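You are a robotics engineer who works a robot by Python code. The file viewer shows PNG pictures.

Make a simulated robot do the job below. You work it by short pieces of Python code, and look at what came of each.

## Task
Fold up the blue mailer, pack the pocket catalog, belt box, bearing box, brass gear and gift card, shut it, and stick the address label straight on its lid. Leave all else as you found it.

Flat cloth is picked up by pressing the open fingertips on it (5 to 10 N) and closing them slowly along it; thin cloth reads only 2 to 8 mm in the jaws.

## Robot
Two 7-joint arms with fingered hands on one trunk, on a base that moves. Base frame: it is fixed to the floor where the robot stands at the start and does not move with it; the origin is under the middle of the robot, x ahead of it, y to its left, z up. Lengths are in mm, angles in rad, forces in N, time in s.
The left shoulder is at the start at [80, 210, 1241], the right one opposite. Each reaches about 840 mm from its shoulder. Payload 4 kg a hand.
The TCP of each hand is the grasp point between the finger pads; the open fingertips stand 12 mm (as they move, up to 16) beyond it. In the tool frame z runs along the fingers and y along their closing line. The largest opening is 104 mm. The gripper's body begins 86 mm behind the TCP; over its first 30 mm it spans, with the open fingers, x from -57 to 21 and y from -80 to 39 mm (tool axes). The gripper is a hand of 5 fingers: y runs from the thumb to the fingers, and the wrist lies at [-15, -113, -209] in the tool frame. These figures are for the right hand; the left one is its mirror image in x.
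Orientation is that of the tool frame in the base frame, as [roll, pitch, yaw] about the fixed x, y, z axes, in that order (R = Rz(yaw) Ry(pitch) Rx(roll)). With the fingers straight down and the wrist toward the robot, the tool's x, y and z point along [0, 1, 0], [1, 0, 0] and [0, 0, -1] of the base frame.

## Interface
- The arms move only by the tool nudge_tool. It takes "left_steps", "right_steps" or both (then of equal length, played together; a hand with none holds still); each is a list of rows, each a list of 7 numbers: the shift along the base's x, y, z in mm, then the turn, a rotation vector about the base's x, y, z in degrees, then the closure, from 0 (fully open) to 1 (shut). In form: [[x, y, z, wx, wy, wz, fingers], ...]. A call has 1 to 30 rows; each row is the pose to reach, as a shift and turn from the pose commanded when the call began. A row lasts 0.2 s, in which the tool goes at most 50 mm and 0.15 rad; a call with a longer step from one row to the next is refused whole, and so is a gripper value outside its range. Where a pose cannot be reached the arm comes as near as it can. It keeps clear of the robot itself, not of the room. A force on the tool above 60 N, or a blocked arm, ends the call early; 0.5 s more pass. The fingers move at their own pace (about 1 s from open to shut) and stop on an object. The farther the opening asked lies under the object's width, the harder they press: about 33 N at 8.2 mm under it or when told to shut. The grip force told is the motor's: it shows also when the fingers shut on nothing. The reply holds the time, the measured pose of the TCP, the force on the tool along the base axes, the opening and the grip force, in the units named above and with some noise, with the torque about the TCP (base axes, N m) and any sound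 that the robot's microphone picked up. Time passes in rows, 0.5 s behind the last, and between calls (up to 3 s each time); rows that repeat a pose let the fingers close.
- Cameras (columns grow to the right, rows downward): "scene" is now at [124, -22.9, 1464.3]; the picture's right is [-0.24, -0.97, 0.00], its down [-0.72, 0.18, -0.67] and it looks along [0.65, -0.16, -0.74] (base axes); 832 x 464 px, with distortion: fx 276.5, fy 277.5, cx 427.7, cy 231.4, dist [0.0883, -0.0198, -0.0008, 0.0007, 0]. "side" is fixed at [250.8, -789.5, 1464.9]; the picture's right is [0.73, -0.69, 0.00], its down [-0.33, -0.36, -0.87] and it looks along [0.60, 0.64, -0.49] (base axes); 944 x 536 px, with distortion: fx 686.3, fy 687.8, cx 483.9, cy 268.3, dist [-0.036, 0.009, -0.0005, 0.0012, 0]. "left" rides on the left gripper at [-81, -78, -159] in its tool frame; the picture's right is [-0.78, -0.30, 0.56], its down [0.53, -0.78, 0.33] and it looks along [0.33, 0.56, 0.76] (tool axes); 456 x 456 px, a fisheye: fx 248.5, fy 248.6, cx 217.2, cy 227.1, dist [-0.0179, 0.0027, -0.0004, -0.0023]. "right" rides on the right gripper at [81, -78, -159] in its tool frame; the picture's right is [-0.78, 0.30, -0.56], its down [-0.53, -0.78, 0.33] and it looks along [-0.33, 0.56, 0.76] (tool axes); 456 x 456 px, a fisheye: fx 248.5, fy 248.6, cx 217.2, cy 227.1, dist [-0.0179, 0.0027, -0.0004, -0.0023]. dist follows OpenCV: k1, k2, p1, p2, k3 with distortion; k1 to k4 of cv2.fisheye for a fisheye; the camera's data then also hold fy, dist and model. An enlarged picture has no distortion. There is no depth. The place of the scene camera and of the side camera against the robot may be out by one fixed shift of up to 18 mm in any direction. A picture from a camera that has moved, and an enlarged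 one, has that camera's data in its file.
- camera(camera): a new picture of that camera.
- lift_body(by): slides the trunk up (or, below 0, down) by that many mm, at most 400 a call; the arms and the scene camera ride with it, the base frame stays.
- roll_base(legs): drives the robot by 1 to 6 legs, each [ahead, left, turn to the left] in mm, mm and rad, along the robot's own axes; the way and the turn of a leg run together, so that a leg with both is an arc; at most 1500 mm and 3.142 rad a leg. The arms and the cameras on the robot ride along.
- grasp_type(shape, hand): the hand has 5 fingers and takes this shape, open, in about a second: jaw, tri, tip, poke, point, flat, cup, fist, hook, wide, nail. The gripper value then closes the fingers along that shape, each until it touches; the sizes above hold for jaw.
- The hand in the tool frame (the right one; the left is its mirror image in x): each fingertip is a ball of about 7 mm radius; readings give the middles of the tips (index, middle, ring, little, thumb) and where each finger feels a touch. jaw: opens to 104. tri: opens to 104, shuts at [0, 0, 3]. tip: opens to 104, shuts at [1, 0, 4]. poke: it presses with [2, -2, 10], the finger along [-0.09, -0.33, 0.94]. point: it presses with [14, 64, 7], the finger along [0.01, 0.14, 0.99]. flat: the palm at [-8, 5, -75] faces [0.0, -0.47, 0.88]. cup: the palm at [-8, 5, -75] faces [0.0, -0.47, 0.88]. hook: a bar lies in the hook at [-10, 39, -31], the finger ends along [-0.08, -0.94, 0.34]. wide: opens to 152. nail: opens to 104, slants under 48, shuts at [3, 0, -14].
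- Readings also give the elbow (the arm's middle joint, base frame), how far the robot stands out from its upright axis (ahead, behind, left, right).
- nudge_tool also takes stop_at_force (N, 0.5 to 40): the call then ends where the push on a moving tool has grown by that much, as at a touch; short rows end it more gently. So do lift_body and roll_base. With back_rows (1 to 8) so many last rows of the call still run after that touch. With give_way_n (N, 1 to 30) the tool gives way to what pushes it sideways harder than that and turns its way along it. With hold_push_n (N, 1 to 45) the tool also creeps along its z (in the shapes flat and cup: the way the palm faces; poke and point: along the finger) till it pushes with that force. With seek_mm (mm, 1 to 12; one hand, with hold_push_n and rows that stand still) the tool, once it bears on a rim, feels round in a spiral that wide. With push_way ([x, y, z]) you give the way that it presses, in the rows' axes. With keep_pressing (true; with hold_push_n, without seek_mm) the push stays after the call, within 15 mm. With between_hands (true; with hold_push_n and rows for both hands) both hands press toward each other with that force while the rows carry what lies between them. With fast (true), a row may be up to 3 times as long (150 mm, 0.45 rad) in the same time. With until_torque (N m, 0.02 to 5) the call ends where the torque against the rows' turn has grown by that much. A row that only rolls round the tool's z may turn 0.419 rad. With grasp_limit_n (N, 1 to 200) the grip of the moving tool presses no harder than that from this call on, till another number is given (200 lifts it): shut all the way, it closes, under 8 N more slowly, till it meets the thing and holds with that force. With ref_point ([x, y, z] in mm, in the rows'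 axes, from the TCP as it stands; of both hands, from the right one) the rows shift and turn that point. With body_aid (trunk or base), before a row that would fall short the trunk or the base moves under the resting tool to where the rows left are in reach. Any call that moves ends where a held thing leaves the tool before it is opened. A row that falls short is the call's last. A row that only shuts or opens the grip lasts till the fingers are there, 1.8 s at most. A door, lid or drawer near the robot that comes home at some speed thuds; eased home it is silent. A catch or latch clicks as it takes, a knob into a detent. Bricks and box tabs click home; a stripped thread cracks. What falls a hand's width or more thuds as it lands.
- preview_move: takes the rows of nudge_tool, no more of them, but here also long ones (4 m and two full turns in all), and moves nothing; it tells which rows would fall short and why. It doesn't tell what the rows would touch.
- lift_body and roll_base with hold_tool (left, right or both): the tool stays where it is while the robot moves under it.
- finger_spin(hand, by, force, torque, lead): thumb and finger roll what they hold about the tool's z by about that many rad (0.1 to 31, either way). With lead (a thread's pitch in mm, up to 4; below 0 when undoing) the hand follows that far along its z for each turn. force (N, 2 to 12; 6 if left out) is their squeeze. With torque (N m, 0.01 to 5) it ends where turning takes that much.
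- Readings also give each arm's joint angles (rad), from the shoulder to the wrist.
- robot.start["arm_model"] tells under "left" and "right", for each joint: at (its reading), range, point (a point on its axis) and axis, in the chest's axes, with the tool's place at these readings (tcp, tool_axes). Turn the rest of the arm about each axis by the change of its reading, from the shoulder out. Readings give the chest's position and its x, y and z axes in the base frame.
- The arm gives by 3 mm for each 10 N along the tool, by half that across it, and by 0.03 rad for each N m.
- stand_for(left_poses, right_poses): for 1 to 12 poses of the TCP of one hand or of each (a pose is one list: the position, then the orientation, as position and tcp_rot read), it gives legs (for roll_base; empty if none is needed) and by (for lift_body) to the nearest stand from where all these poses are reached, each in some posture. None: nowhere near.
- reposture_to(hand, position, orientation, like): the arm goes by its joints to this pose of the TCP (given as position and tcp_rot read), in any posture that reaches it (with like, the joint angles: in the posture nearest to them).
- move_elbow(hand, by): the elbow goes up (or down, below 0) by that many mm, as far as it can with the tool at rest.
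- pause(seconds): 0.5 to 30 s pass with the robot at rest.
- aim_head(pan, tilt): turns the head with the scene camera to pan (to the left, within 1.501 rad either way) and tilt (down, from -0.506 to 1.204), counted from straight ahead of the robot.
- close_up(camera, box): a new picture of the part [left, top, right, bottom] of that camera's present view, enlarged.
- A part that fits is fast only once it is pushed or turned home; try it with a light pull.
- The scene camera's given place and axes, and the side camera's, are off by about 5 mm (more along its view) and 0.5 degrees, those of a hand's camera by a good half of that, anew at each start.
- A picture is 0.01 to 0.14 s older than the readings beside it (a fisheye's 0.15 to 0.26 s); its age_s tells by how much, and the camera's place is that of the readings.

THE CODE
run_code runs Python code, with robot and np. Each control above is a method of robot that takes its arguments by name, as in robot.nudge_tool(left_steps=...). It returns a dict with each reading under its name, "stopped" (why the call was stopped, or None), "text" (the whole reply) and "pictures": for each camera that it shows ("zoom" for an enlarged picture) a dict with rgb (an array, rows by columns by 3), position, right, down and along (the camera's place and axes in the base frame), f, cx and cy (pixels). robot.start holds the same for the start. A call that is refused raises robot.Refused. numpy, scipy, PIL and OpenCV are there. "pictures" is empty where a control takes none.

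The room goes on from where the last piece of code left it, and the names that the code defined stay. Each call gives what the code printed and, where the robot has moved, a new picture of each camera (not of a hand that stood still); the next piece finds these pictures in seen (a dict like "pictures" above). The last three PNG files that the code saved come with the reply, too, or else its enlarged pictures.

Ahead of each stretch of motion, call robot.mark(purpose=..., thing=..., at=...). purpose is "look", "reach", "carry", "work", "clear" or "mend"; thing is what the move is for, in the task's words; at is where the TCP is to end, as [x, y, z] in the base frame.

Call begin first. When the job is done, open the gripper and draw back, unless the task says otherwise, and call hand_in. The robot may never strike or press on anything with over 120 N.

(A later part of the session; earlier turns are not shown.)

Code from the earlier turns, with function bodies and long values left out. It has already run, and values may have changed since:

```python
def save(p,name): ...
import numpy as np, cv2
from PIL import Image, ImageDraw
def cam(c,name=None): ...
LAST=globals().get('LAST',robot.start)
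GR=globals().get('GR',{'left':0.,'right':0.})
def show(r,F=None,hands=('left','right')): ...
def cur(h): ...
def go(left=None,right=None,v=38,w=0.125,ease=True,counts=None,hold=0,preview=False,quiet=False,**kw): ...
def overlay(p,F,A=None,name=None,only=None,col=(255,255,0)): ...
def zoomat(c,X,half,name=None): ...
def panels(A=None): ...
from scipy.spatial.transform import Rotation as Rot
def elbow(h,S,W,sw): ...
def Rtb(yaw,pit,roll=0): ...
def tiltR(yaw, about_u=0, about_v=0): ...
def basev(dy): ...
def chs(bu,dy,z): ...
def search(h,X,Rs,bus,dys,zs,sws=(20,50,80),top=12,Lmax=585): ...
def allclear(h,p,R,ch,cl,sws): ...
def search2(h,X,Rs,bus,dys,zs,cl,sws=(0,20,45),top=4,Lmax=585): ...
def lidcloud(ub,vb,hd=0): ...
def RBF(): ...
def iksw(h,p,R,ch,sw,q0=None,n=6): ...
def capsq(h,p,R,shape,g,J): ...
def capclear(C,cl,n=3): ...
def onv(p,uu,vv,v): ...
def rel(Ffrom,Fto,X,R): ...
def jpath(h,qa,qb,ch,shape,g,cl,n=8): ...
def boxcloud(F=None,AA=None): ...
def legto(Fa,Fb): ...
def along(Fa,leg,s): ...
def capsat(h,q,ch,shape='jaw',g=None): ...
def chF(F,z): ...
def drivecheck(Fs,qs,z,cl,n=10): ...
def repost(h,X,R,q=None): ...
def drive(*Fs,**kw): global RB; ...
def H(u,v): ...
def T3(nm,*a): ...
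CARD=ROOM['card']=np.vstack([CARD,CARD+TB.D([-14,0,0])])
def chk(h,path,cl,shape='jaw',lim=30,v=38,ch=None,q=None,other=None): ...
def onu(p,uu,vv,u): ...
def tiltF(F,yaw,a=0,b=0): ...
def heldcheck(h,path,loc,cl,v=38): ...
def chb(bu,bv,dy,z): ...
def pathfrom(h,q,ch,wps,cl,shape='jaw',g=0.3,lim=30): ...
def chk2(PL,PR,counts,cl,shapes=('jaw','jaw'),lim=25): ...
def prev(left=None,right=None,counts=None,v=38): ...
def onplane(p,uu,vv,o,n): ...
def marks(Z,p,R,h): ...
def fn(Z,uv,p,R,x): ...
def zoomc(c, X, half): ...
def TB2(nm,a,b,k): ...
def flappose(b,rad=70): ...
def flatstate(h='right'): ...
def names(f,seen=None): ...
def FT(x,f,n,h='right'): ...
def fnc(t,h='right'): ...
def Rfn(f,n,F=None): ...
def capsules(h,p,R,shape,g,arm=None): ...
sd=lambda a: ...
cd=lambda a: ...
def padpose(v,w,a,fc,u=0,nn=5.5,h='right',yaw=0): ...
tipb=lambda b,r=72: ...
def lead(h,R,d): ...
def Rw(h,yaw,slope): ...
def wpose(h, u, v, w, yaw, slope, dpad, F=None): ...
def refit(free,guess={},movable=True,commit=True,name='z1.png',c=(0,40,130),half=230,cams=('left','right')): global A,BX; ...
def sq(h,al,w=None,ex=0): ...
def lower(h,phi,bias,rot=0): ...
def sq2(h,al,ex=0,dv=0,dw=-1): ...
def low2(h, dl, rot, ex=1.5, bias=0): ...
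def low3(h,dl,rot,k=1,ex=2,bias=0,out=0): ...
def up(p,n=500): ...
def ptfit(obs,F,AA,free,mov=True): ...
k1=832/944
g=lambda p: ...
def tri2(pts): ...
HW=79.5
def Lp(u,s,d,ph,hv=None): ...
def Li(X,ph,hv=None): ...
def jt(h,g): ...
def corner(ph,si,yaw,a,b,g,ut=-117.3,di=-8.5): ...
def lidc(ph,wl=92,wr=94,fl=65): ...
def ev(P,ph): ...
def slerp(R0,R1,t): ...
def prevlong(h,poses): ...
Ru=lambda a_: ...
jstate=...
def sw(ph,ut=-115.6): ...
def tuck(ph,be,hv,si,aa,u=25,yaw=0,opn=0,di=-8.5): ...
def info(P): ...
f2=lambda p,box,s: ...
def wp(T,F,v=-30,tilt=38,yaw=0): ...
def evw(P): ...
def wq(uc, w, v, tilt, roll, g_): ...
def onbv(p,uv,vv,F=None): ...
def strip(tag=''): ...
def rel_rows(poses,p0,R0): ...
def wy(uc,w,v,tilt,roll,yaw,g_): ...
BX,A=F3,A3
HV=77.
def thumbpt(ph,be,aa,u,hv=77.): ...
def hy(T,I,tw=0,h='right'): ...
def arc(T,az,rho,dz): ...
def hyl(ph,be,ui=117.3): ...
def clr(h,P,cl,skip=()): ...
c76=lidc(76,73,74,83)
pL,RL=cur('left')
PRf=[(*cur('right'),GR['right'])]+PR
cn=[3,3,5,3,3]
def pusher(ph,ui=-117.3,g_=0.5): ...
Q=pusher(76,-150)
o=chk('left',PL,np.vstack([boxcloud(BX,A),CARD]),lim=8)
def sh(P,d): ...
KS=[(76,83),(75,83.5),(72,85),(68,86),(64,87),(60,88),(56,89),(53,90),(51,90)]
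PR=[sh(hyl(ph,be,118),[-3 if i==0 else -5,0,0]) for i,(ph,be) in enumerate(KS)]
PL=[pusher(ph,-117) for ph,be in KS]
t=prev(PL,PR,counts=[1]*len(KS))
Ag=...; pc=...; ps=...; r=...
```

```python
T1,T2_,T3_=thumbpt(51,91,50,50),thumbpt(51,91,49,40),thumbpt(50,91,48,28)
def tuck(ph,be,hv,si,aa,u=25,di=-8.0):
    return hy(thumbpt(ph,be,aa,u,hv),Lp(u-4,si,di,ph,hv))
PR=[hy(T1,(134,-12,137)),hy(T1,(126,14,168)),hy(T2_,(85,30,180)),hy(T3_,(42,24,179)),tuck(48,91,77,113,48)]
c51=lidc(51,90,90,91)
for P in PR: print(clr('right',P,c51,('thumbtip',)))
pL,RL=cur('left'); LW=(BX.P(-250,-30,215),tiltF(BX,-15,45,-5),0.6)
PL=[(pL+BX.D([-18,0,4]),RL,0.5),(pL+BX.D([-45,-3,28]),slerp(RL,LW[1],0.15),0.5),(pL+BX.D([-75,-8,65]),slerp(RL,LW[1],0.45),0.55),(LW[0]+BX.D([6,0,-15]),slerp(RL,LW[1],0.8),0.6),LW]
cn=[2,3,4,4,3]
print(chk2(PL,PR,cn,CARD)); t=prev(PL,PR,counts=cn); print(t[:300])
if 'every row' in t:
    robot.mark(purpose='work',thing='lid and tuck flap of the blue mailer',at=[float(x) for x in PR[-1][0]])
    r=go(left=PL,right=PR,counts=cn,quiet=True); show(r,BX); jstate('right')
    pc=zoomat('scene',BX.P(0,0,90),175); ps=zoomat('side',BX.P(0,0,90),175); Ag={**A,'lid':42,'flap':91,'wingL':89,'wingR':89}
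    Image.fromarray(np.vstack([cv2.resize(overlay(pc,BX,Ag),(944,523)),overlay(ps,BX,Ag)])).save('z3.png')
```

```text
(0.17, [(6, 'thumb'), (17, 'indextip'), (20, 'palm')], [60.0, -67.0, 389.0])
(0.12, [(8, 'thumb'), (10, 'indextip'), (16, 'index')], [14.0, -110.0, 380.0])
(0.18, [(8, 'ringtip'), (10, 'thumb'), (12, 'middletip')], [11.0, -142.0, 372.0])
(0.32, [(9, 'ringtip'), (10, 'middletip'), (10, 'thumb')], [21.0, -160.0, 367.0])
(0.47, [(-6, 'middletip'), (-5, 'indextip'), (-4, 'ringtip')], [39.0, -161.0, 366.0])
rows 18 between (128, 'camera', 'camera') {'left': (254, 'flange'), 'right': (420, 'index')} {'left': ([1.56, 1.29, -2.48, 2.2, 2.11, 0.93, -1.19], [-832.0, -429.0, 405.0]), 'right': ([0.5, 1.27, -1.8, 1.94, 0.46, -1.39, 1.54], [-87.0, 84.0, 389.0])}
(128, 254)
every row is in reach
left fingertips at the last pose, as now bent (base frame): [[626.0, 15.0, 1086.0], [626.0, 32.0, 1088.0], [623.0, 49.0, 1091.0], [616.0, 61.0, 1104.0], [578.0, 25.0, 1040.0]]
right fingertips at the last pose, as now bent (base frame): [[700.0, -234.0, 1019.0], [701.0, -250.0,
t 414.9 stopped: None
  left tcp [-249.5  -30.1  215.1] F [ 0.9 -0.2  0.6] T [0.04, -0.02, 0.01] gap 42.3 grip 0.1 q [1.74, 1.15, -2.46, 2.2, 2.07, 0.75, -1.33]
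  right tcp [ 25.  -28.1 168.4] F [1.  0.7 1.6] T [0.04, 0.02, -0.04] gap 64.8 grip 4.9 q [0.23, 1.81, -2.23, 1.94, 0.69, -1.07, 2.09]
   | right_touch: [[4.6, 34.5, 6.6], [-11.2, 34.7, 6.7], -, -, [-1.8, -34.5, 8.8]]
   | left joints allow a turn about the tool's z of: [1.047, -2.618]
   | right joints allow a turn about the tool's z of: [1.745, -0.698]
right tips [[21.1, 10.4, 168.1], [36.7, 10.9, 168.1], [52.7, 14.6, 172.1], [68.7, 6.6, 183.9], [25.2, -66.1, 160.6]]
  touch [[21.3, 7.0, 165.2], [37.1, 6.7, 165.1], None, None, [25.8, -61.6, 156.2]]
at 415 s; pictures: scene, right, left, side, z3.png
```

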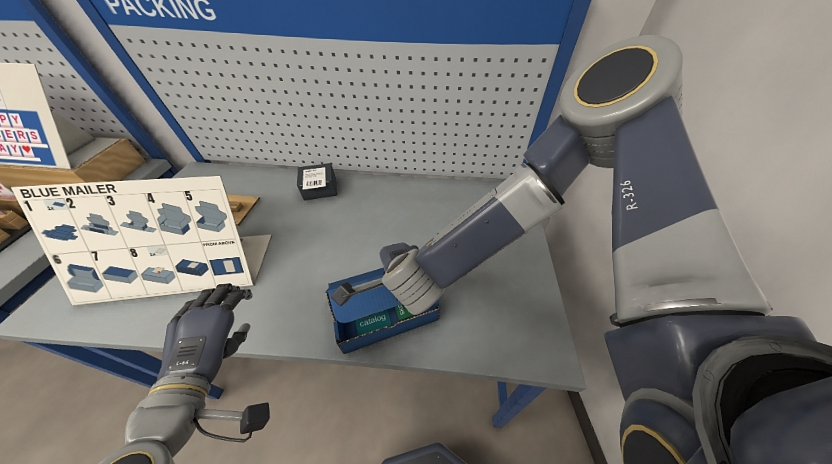

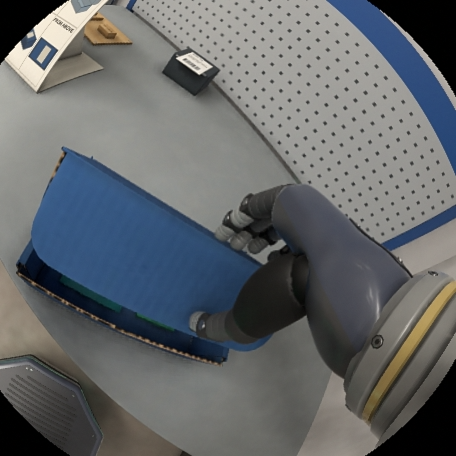

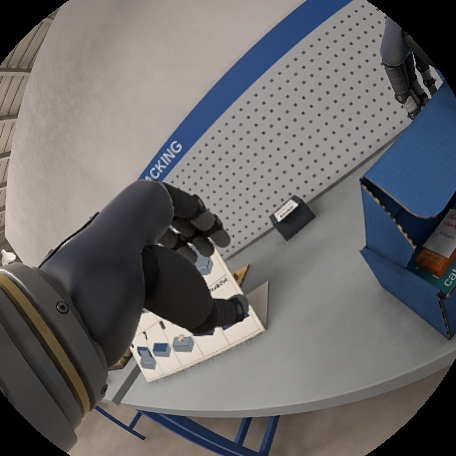

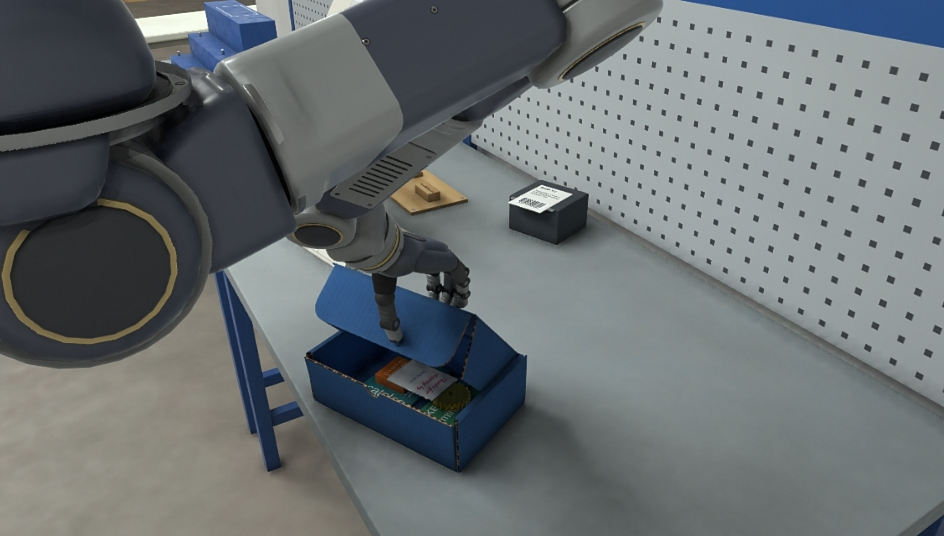

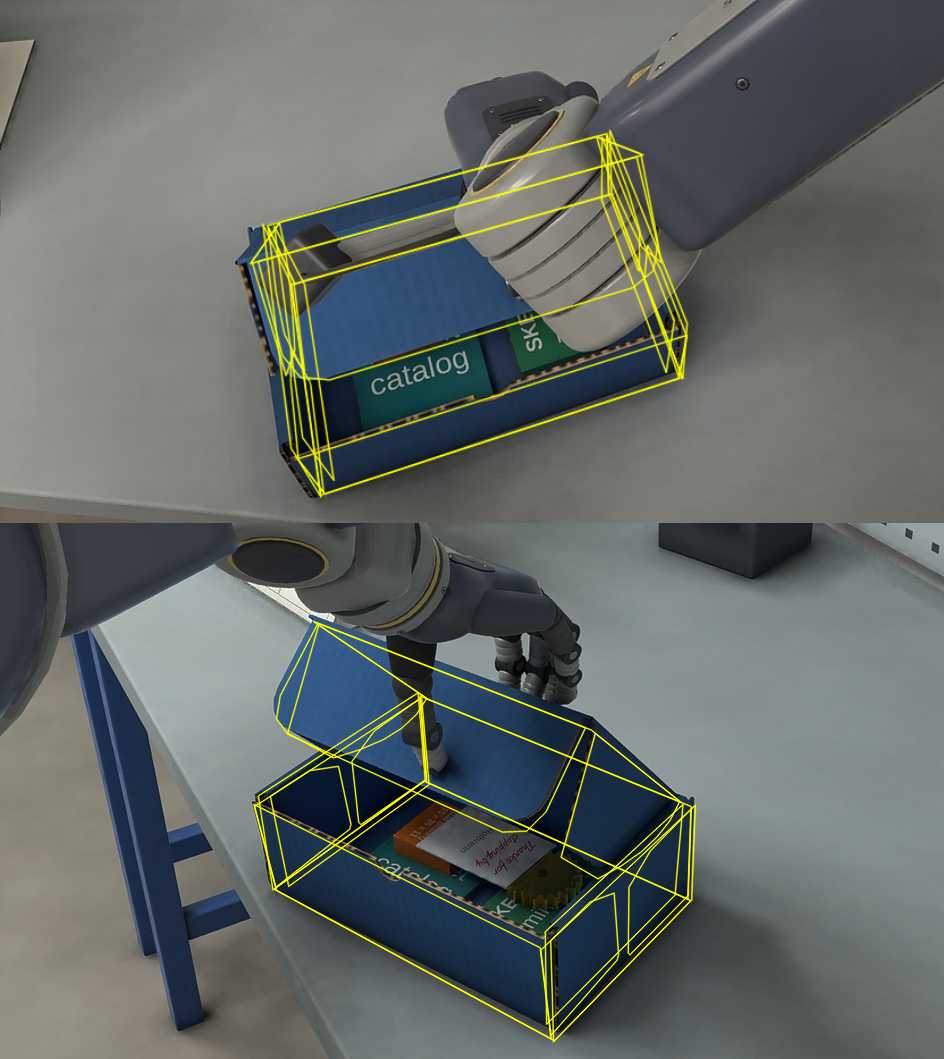

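```python
pr=cam('right'); zr=zoomat('right',BX.P(-20,-50,110),130); zl=zoomat('left',BX.P(-80,-20,100),110)
obs=[(pc,'lid',3,(238*k1,263*k1)),(pc,(121,-78.5,0),0,(680*k1,371*k1)),(pc,(-121,-78.5,0),0,(316*k1,497*k1)),
 (ps,'lid',3,(312,616-523)),(ps,'lid',2,(596,717-523)),(ps,(122,78,0),0,(690,895-523)),(ps,(121,-78.5,0),0,(558,1031-523)),(ps,(-121,-78.5,0),0,(270,884-523))]
F3,A3=ptfit(obs,BX,{**A,'lid':41,'flap':91,'wingL':88,'wingR':88},('back','lid'))
p,R=cur('right'); th=F3.inv(p+R@np.array(LAST['right_touch'][4])); cr=panels(A3)['lid'][2]; ang=np.degrees(np.arctan2(th[2]-cr[2],cr[1]-th[1])); A3['flap']=180-A3['back']-A3['lid']-ang+1
print('thumb',th.round(1),'crease',cr.round(1),'flap',A3['flap'],'hinge',panels(A3)['lid'][0].round(1),'front top',panels(A3)['front'].round(1).tolist())
Image.fromarray(np.vstack([cv2.resize(overlay(pc,F3,A3),(944,523)),overlay(ps,F3,A3)])).save('z3.png')
Image.fromarray(cv2.resize(np.hstack([overlay(zl,F3,A3),overlay(zr,F3,A3)]),None,fx=1.5,fy=1.5)).save('z1.png')
```

```text
shift [-4.7  4.5  1.5] {'back': 90.1, 'lid': 41.1} res [[1.7, -2.0], [-3.3, -0.4], [-0.3, 0.3], [-0.3, -0.2], [-1.4, 0.8], [0.4, -2.1], [-0.4, 2.0], [0.4, 3.4]]
thumb [ 28.8 -66.9 156.2] crease [110.  -21.3 191.6] flap 87.62017613781126 hinge [-110.    76.8   79.5] front top [[-118.0, -77.0, 1.5], [118.0, -77.0, 1.5], [118.0, -84.5, 79.1], [-118.0, -84.5, 79.1]]
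at 415 s; pictures: z3.png, z1.png
```

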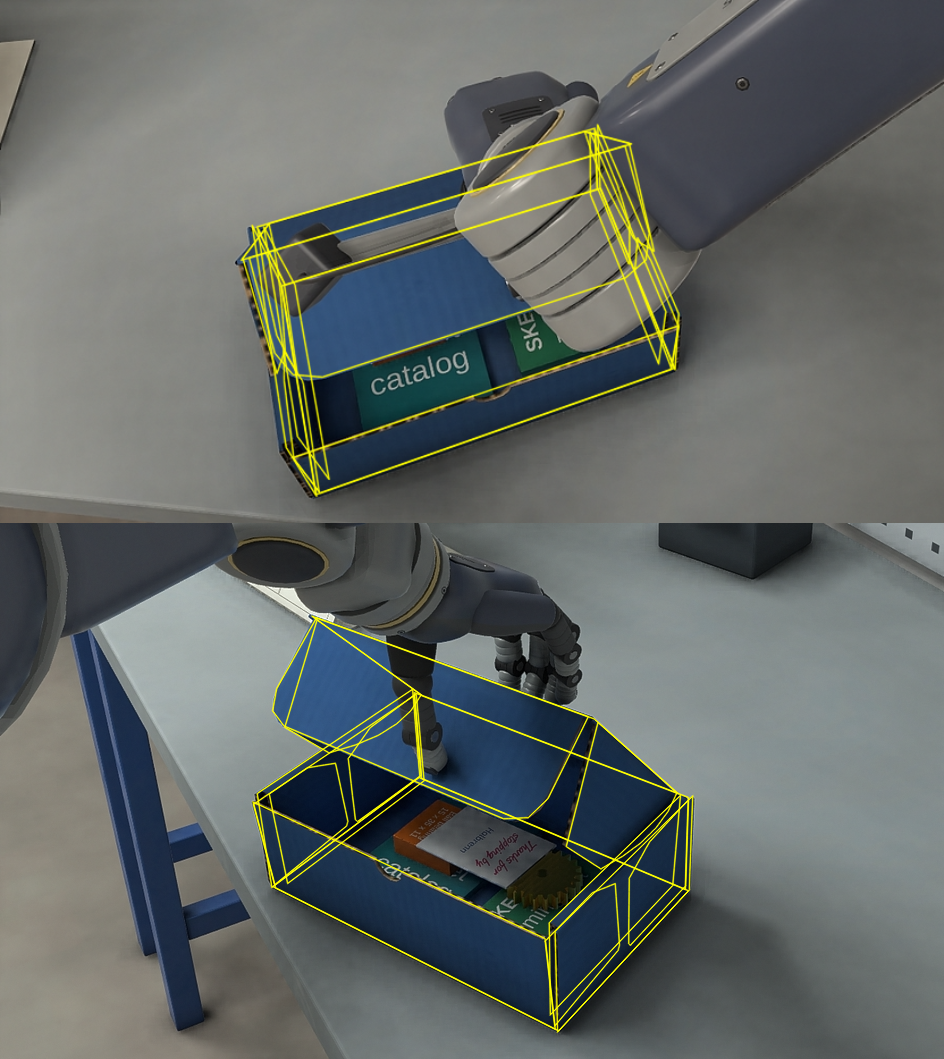

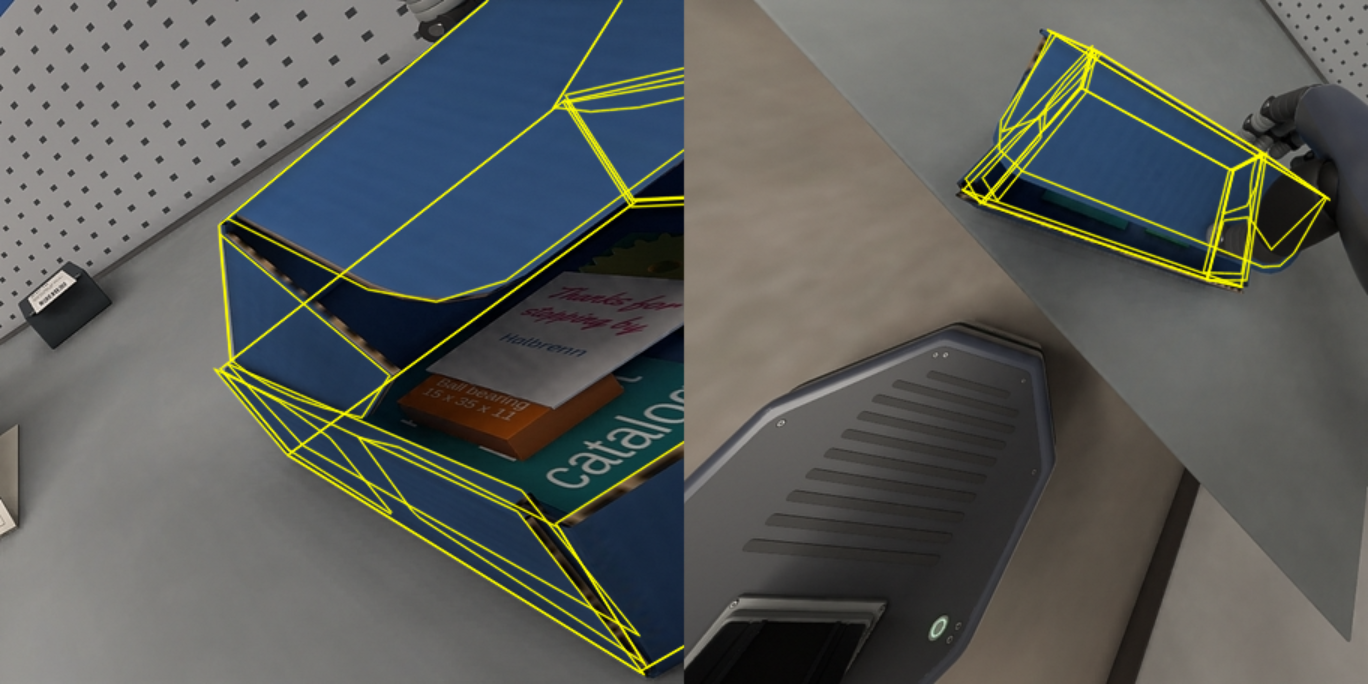

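```python
BX,A=F3,A3
import inspect
ps=cam('scene');pd=cam('side');pr=cam('right');pl=cam('left')
z1=zoomat('scene',BX.P([0,-40,120]),70)
z2=zoomat('side',BX.P([0,-40,120]),130)
save(z1,'a.png');save(z2,'b.png');save(pr,'c.png')
jstate('right'); print(LAST['right_joints'] if 'right_joints' in LAST else [k for k in LAST])
print(GR,HV,HW)
```

```text
right tips [[26.0, 5.2, 168.1], [41.6, 5.3, 168.1], [57.6, 8.6, 172.1], [73.4, 0.2, 183.9], [28.0, -71.3, 160.6]]
  touch [[26.1, 1.8, 165.2], [41.9, 1.1, 165.1], None, None, [28.8, -66.9, 156.2]]
['stopped', 'text', 't', 'left_position', 'left_tcp_rot', 'left_wrist_force', 'left_ft_torque', 'left_finger_gap', 'left_grip_force', 'left_shape', 'left_fingertips', 'left_joint angles', 'left_elbow', 'right_position', 'right_tcp_rot', 'right_wrist_force', 'right_ft_torque', 'right_finger_gap', 'right_grip_force', 'right_shape', 'right_fingertips', 'right_touch', 'right_joint angles', 'right_elbow', "left joints allow a turn about the tool's z of", "right joints allow a turn about the tool's z of", 'trunk travel left (down, up)', 'robot x, y, heading', 'stands out', 'chest position', 'chest axes', 'head pan, tilt', 'pictures']
{'left': np.float64(0.6), 'right': np.float64(0.4661013002394151)} 77.0 79.5
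at 415 s; pictures: a.png, b.png, c.png
```

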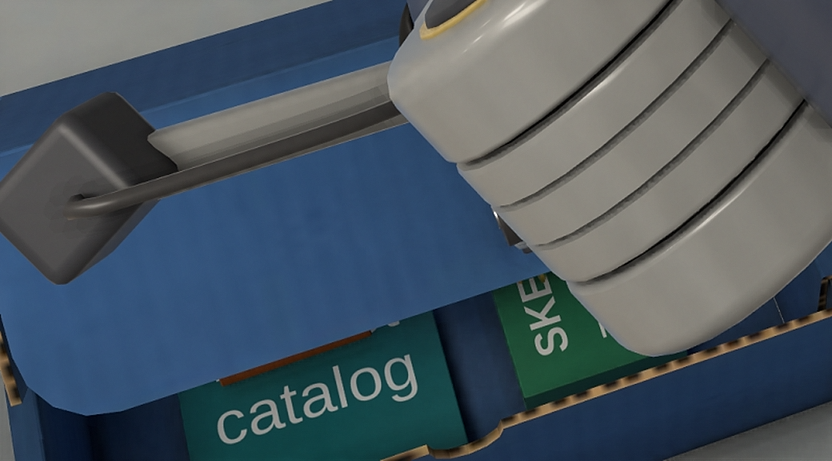

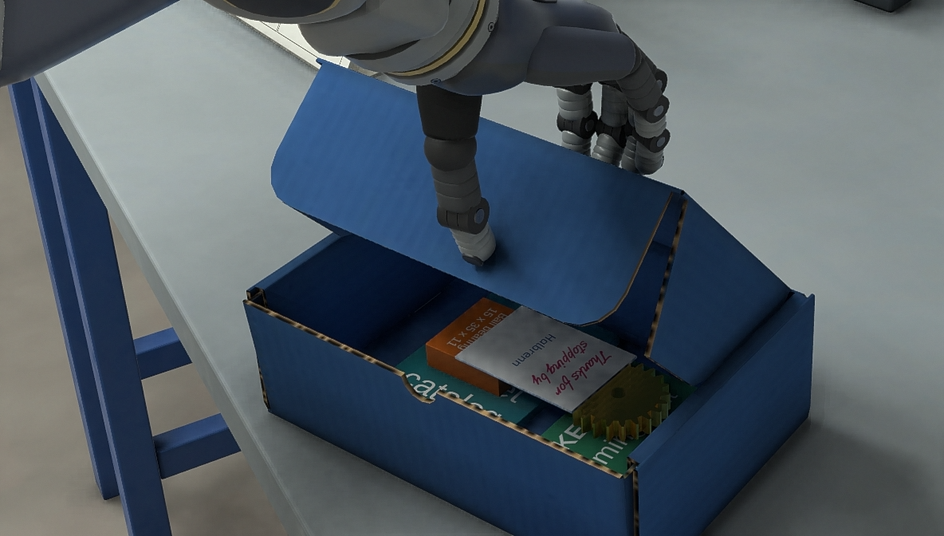

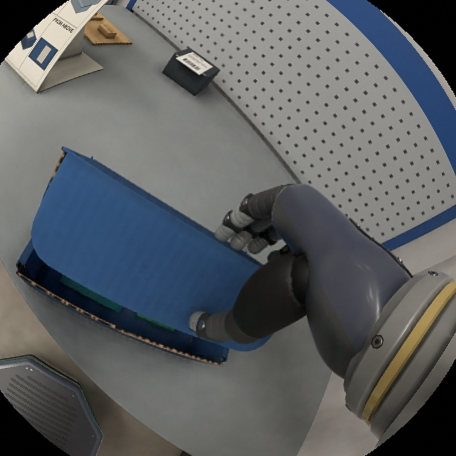

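```python
Pn=panels(A)
for k in ('lid','flap','front','wingR'): print(k,np.round(Pn[k],0).tolist())
def tip(ph,be,hv=77.,L=73):
    Cr=Lp(0,149,0,ph,hv)[1:]; an=ph-be; return Cr+L*np.array([-cd(an),sd(an)])
for ph,be in [(49,88),(44,92),(40,94),(36,97),(32,100),(28,102),(25,102),(22,100),(18,100),(15,95)]:
    print(ph,be,'crease',Lp(0,149,0,ph,77)[1:].round(0),'tip',tip(ph,be).round(0),'thumb',thumbpt(ph,be,47,25).round(0))
p,R=cur('right'); print(BX.inv(p), (BX.R.T@R).round(2)); print(LAST['right_joint angles'], LAST['right_wrist_force'],LAST['right_finger_gap'],LAST['right_grip_force'])
```

```text
lid [[-110.0, 77.0, 79.0], [110.0, 77.0, 79.0], [110.0, -21.0, 192.0], [-110.0, -21.0, 192.0]]
flap [[-106.0, -21.0, 192.0], [106.0, -21.0, 192.0], [106.0, -62.0, 159.0], [100.0, -73.0, 150.0], [86.0, -77.0, 146.0], [-86.0, -77.0, 146.0], [-100.0, -73.0, 150.0], [-106.0, -62.0, 159.0]]
front [[-118.0, -77.0, 2.0], [118.0, -77.0, 2.0], [118.0, -84.0, 79.0], [-118.0, -84.0, 79.0]]
wingR [[110.0, 75.0, 81.0], [110.0, 64.0, 73.0], [111.0, 48.0, 70.0], [111.0, 29.0, 71.0], [112.0, 6.0, 75.0], [112.0, -19.0, 82.0], [112.0, -54.0, 123.0], [110.0, -17.0, 187.0]]
49 88 crease [-21. 192.] tip [-77. 146.] thumb [ 25. -62. 168.]
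44 92 crease [-30. 183.] tip [-79. 129.] thumb [ 25. -67. 153.]
40 94 crease [-37. 175.] tip [-80. 116.] thumb [ 25. -71. 142.]
36 97 crease [-44. 167.] tip [-79. 103.] thumb [ 25. -73. 130.]
32 100 crease [-49. 158.] tip [-77.  91.] thumb [ 25. -74. 118.]
28 102 crease [-55. 149.] tip [-75.  79.] thumb [ 25. -75. 106.]
25 102 crease [-58. 142.] tip [-74.  71.] thumb [ 25. -76.  98.]
22 100 crease [-61. 135.] tip [-76.  64.] thumb [ 25. -78.  91.]
18 100 crease [-65. 126.] tip [-75.  53.] thumb [ 25. -78.  80.]
15 95 crease [-67. 118.] tip [-80.  46.] thumb [ 25. -82.  73.]
Traceback (most recent call last):
  File "code240", line 7, in <module>
    p,R=cur('right'); print(BX.inv(p), (BX.R.T@R).round(2)); print(LAST['right_joint angles'], LAST['right_wrist_force'],LAST['right_finger_gap'],LAST['right_grip_force'])
                                        ^^^^^^
AttributeError: 'function' object has no attribute 'T'
at 415 s; pictures: none, as the robot has not moved
```

```python
p,R=cur('right'); RB=np.column_stack([BX.D(e) for e in np.eye(3)]); print(BX.inv(p).round(1), (RB.T@R).round(2)); print(LAST['right_joint angles'], LAST['right_wrist_force'],LAST['right_finger_gap'],LAST['right_grip_force'])
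path=[tuck(44,91,77,113,53),tuck(40,95,77.5,112,51),tuck(36,98,78,112,49),tuck(32,101,78,112,48)]
for X,Rr,g_ in path+[tuck(27,102,78,112,46),tuck(22,101,78,112,44)]:
    M=RB.T@Rr
    print(BX.inv(X).round(1),'z',M[:,2].round(2),'gap',round(104*(1-g_),1), 'rot from now',np.degrees(Rot.from_matrix(Rr@R.T).magnitude()).round(1))
print(prev(right=path,counts=[2,2,2,2]))
```

```text
[ 28.8 -33.4 168.4] [[-1.   0.1  0. ]
 [ 0.1  1.   0.1]
 [ 0.   0.1 -1. ]]
[0.234, 1.806, -2.234, 1.937, 0.693, -1.072, 2.087] [0.9, -0.8, 1.6] 64.8 4.9
[ 26.  -35.5 159.3] z [-0.   0.2 -1. ] gap 59.5 rot from now 6.5
[ 26.1 -38.1 150.4] z [-0.   0.3 -1. ] gap 56.7 rot from now 11.3
[ 26.1 -40.7 142.2] z [-0.   0.4 -0.9] gap 53.8 rot from now 16.1
[ 26.1 -43.6 133.5] z [-0.   0.5 -0.9] gap 51.6 rot from now 21.4
[ 26.1 -47.1 123.5] z [-0.   0.5 -0.8] gap 49.7 rot from now 25.8
[ 26.1 -50.6 113.6] z [-0.   0.6 -0.8] gap 48.7 rot from now 28.9
every row is in reach
right fingertips at the last pose, as now bent (base frame): [[682.0, -234.0, 997.0], [686.0, -249.0, 997.0], [692.0, -264.0, 1002.0], [683.0, -282.0, 1008.0], [616.0, -253.0, 963.0]]
at 415 s; pictures: scene, side
```

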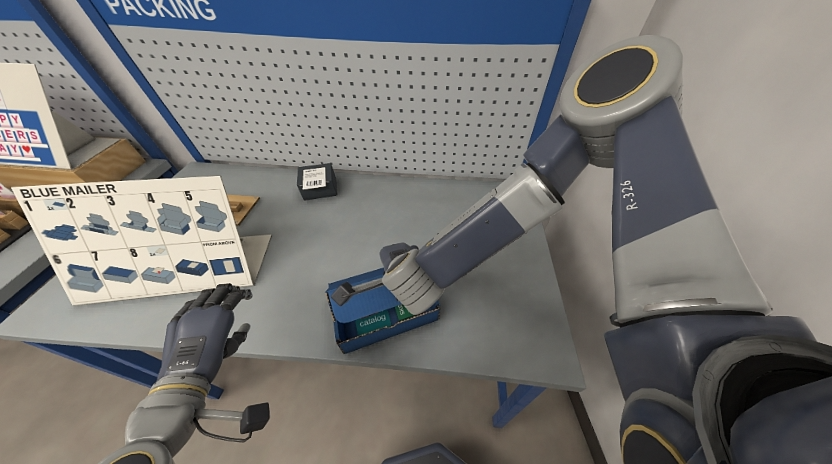

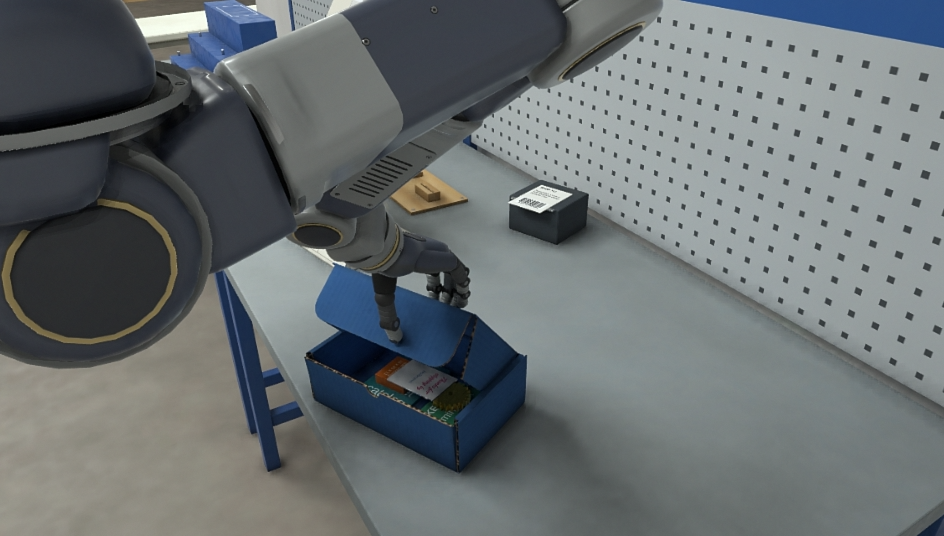

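```python
robot.mark(purpose='work',thing='blue mailer lid and tuck flap',at=[float(x) for x in path[-1][0]])
r=go(right=path,counts=[2,3,3,3],stop_at_force=None) if False else go(right=path,counts=[2,3,3,3])
jstate('right'); print(r['stopped'],LAST['right_wrist_force'],LAST['right_finger_gap'],LAST['right_grip_force'])
z1=zoomat('scene',BX.P([0,-50,100]),70)
z2=zoomat('side',BX.P([0,-40,100]),130)
pr=cam('right')
save(z1,'a.png');save(z2,'b.png');save(pr,'c.png')
```

```text
t 417.9 stopped: None
  left tcp [-245.9  -28.3  215.1] F [-0.4  0.5 -0.2] T [0.03, -0.02, -0.02] gap 42.3 grip 0.2 q [1.74, 1.15, -2.46, 2.2, 2.07, 0.74, -1.33]
  right tcp [ 24.5 -44.7 133.4] F [ 0.1 -1.3  3.3] T [0.03, -0.03, 0.01] gap 49.6 grip 1.2 q [0.3, 1.36, -2.36, 1.95, -0.07, -1.48, 2.25]
   | right_touch: [[6.9, 27.8, 7.3], [-10.3, 27.7, 6.9], [-26.8, 25.7, 3.2], -, [-2.3, -28.8, 7.1]]
   | right joints allow a turn about the tool's z of: [1.396, -6.109]
right tips [[19.7, -14.1, 144.6], [36.4, -13.6, 144.1], [53.2, -17.2, 146.2], [68.7, -24.0, 156.6], [25.8, -72.3, 116.0]]
  touch [[18.1, -16.5, 139.6], [35.3, -16.9, 139.2], [51.8, -20.5, 140.9], None, [25.8, -67.3, 114.1]]
None [-1.2, -0.4, 3.3] 49.6 1.2
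at 418 s; pictures: scene, right, side, a.png, b.png, c.png
```

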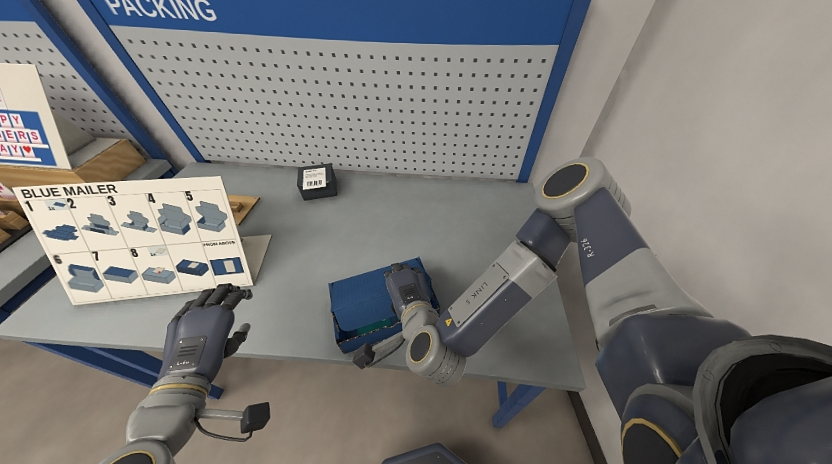

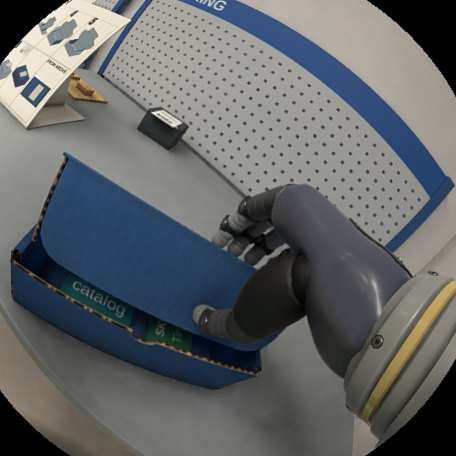

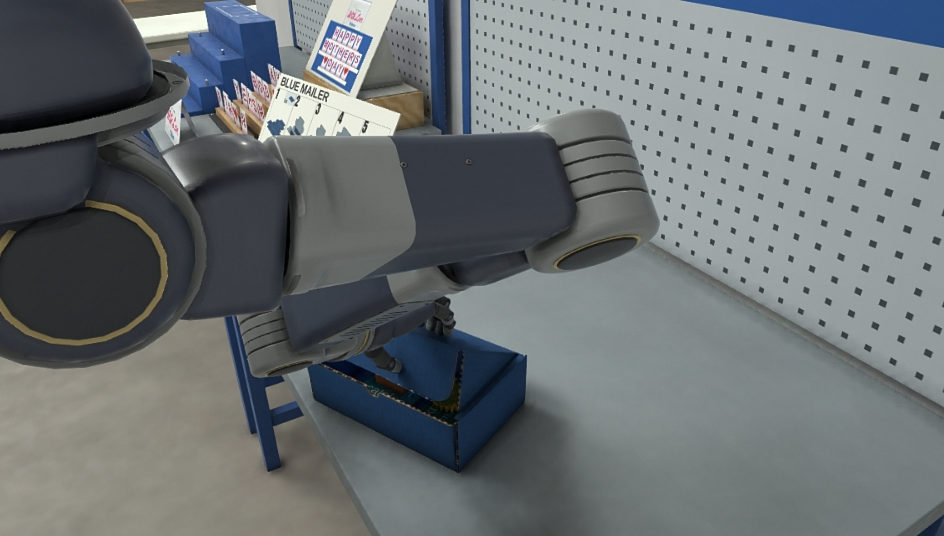

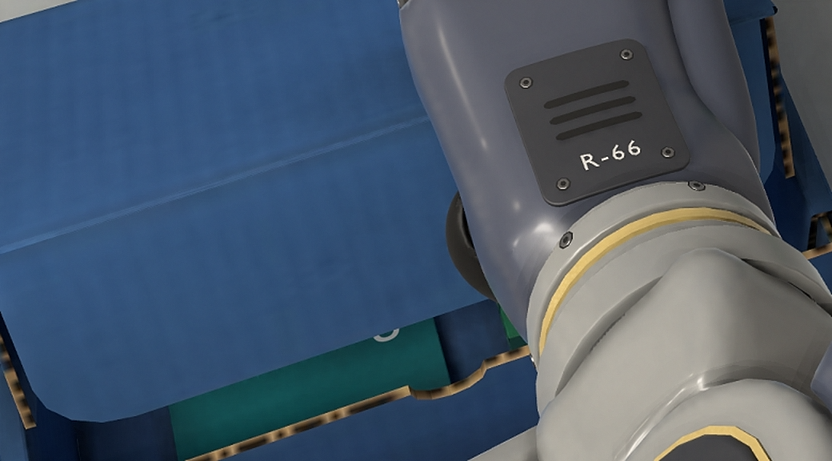

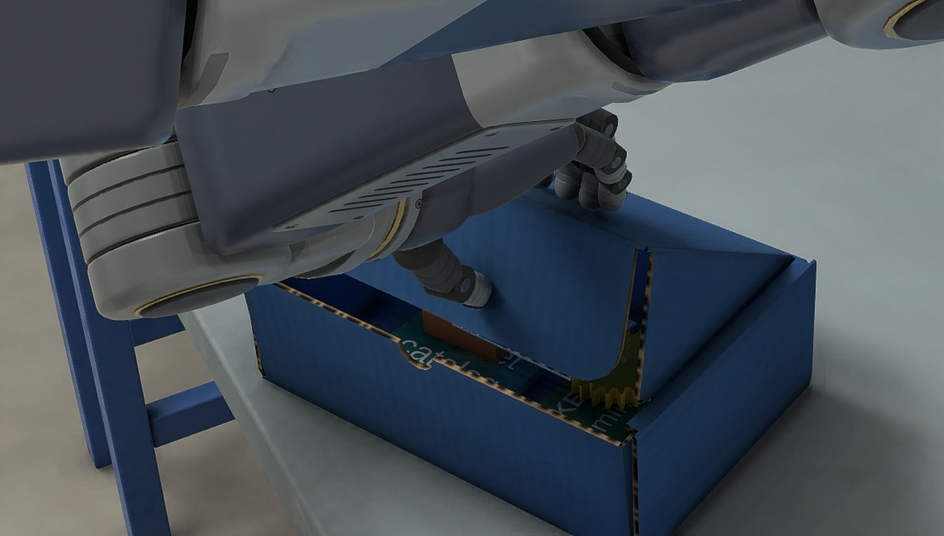

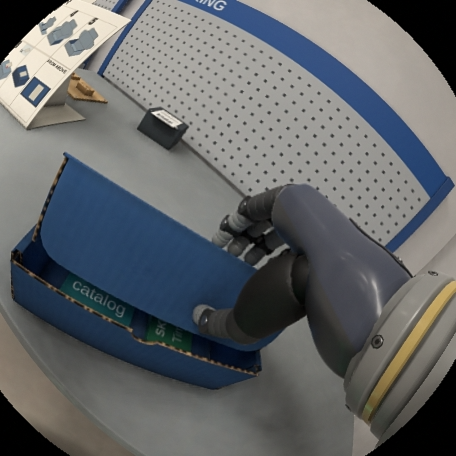

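```python
obs=[(z2,'flap',1,(638,250)),(z2,'flap',4,(578,380)),(z2,'flap',2,(629,342)),(z2,'front',2,(632,444)),(z2,'front',0,(263,378)),(z1,'flap',5,(103,421)),(z2,'lid',1,(794,258))]
A4={**A,'lid':58,'flap':100}
F4,A4=ptfit(obs,BX,A4,['lid','flap','front'])
Pn=panels(A4)
for k in ('lid','flap','front'): print(k,np.round(Pn[k],0).tolist())
print(BX.inv(F4.P([0,0,0])))
o1=overlay(z2,F4,A4); o2=overlay(z1,F4,A4)
print(type(o1))
```

```text
shift [-0.6 -1.6  0.1] {'lid': 57.1, 'flap': 105.7, 'front': 89.0} res [[0.7, -1.9], [0.3, -0.1], [-3.3, 5.8], [-2.7, -2.6], [0.6, 1.4], [8.5, -1.8], [-0.9, -1.0]]
lid [[-110.0, 77.0, 79.0], [110.0, 77.0, 79.0], [110.0, -48.0, 160.0], [-110.0, -48.0, 160.0]]
flap [[-106.0, -48.0, 160.0], [106.0, -48.0, 160.0], [106.0, -64.0, 110.0], [100.0, -68.0, 97.0], [86.0, -70.0, 91.0], [-86.0, -70.0, 91.0], [-100.0, -68.0, 97.0], [-106.0, -64.0, 110.0]]
front [[-118.0, -77.0, 2.0], [118.0, -77.0, 2.0], [118.0, -78.0, 79.0], [-118.0, -78.0, 79.0]]
[-0.6 -1.6  0. ]
<class 'numpy.ndarray'>
at 418 s; pictures: none, as the robot has not moved
```

```python
BX,A=F4,A4
path=[tuck(27,103,78,112,46,u=25.5),tuck(22.5,102,78,112,44,u=25.5)]
print(prev(right=path,counts=[2,2])[:60])
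robot.mark(purpose='work',thing='blue mailer lid and tuck flap',at=[float(x) for x in path[-1][0]])
r=go(right=path,counts=[2,3])
jstate('right'); print(r['stopped'],LAST['right_wrist_force'],LAST['right_finger_gap'],LAST['right_grip_force'])
z1=zoomat('scene',BX.P([0,-50,100]),70)
z2=zoomat('side',BX.P([0,-40,80]),130)
pr=cam('right')
save(z1,'a.png');save(z2,'b.png')
```

```text
every row is in reach
right fingertips at the last pose, as 
t 419.6 stopped: None
  left tcp [-245.5  -26.3  215.2] F [-0.1 -1.3 -0.6] T [0.04, 0.01, 0.01] gap 42.3 grip 0.1 q [1.74, 1.16, -2.45, 2.21, 2.08, 0.74, -1.33]
  right tcp [ 28.5 -49.6 114.4] F [-0.7 -1.1  4.1] T [0.02, -0.04, 0.0] gap 47.2 grip 3.1 q [0.33, 1.19, -2.43, 1.88, -0.34, -1.6, 2.26]
   | right_touch: [[6.6, 25.5, 7.1], [-11.7, 26.6, 6.6], [-27.3, 24.8, 3.2], -, [0.0, -27.5, 7.2]]
   | right joints allow a turn about the tool's z of: [5.061, -5.934]
right tips [[23.5, -22.6, 127.9], [39.9, -20.2, 128.2], [56.3, -24.9, 129.9], [73.1, -33.1, 137.1], [26.9, -74.6, 93.7]]
  touch [[22.4, -24.5, 123.2], [40.7, -24.0, 123.4], [56.4, -27.4, 124.4], None, [27.3, -68.2, 93.0]]
None [-1.2, 0.4, 4.1] 47.2 3.1
at 420 s; pictures: scene, right, side, a.png, b.png
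```

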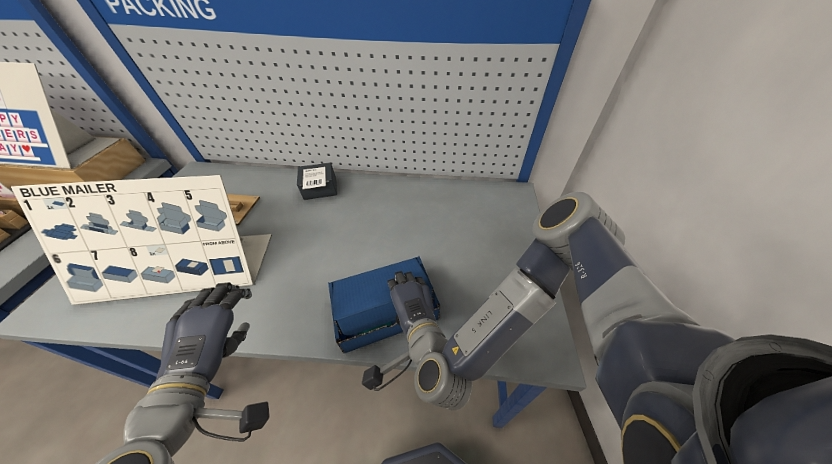

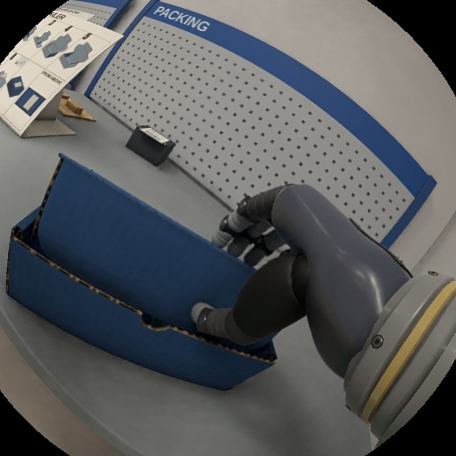

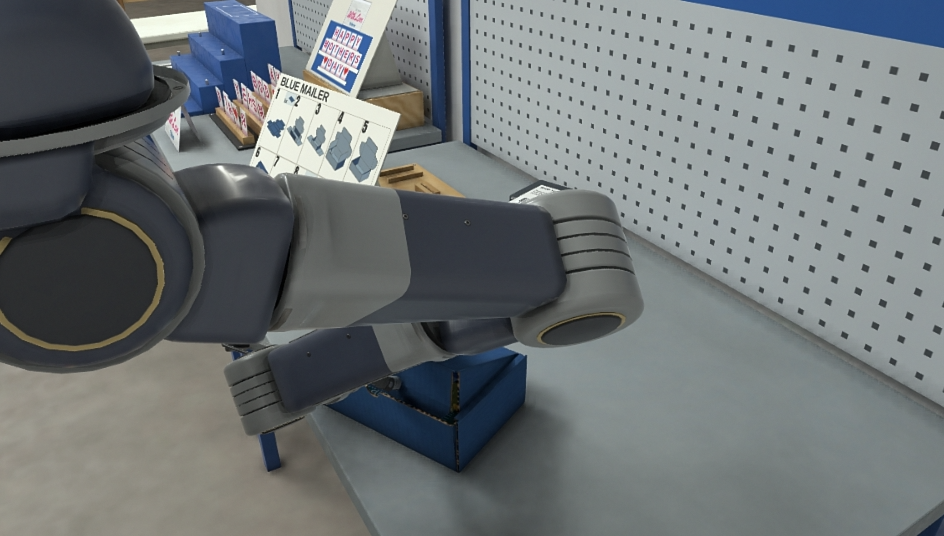

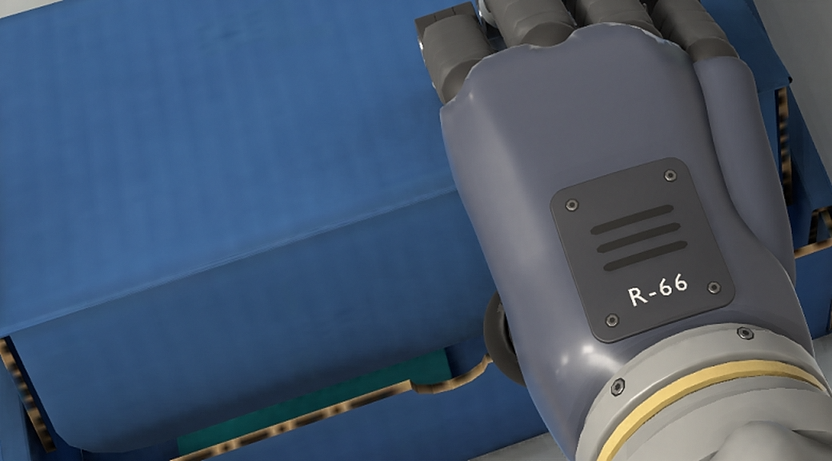

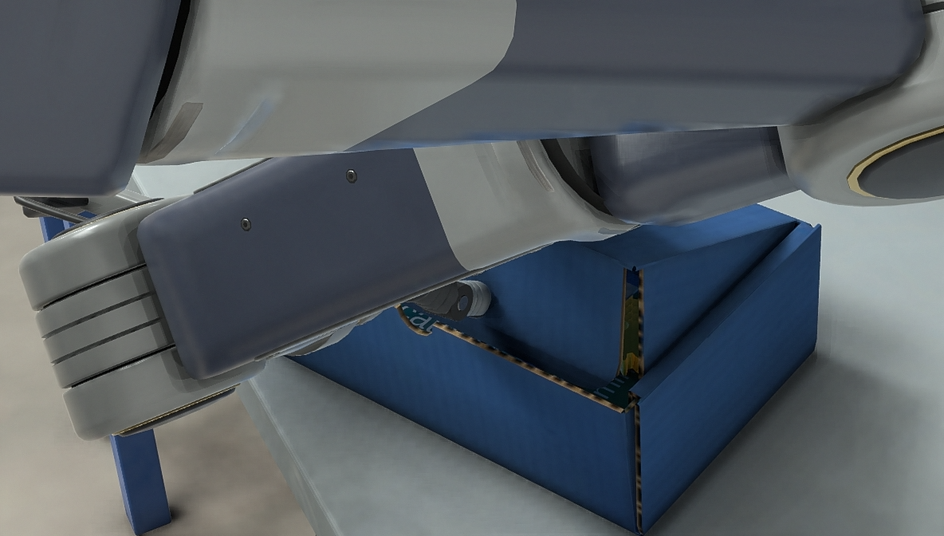

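```python
p,R0=cur('right'); RB=np.column_stack([BX.D(e) for e in np.eye(3)])
def ip(ph,da,g_,s=112,d=-7.5,u=22):
    Rr=Rot.from_rotvec(np.radians(da)*BX.D([1,0,0])).as_matrix()@R0
    return BX.P(Lp(u,s,d,ph,77.5))-Rr@jt('right',g_)[0],Rr,g_
path=[ip(22.3,-4,0.42),ip(21.5,-10,0.28),ip(18,-15,0.2),ip(12,-18,0.2),ip(5,-18,0.2)]
for X,Rr,g_ in path:
    ti,tt_=jt('right',g_); print(BX.inv(X).round(1),(RB.T@Rr)[:,2].round(2),'thumb',BX.inv(X+Rr@tt_).round(0),'idx',BX.inv(X+Rr@ti).round(0))
print(prev(right=path+[ip(-2,-18,0.2)],counts=[2,2,1,1,1,1])[:200])
```

```text
[ 27.  -57.  112.7] [-0.   0.5 -0.9] thumb [ 26. -88.  92.] idx [ 22. -23. 129.]
[ 26.8 -65.9 111.9] [-0.   0.4 -0.9] thumb [  25. -106.   91.] idx [ 22. -24. 128.]
[ 26.6 -73.7 108. ] [-0.   0.3 -0.9] thumb [  25. -119.   89.] idx [ 22. -27. 121.]
[ 26.6 -78.2  99.4] [-0.   0.3 -1. ] thumb [  25. -125.   83.] idx [ 22. -30. 110.]
[ 26.6 -81.1  86. ] [-0.   0.3 -1. ] thumb [  25. -128.   70.] idx [ 22. -33.  97.]
every row is in reach
right fingertips at the last pose, as now bent (base frame): [[637.0, -243.0, 928.0], [643.0, -259.0, 927.0], [643.0, -276.0, 930.0], [641.0, -293.0, 940.0], [581.0, -261.0, 911.
at 420 s; pictures: scene, side
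```

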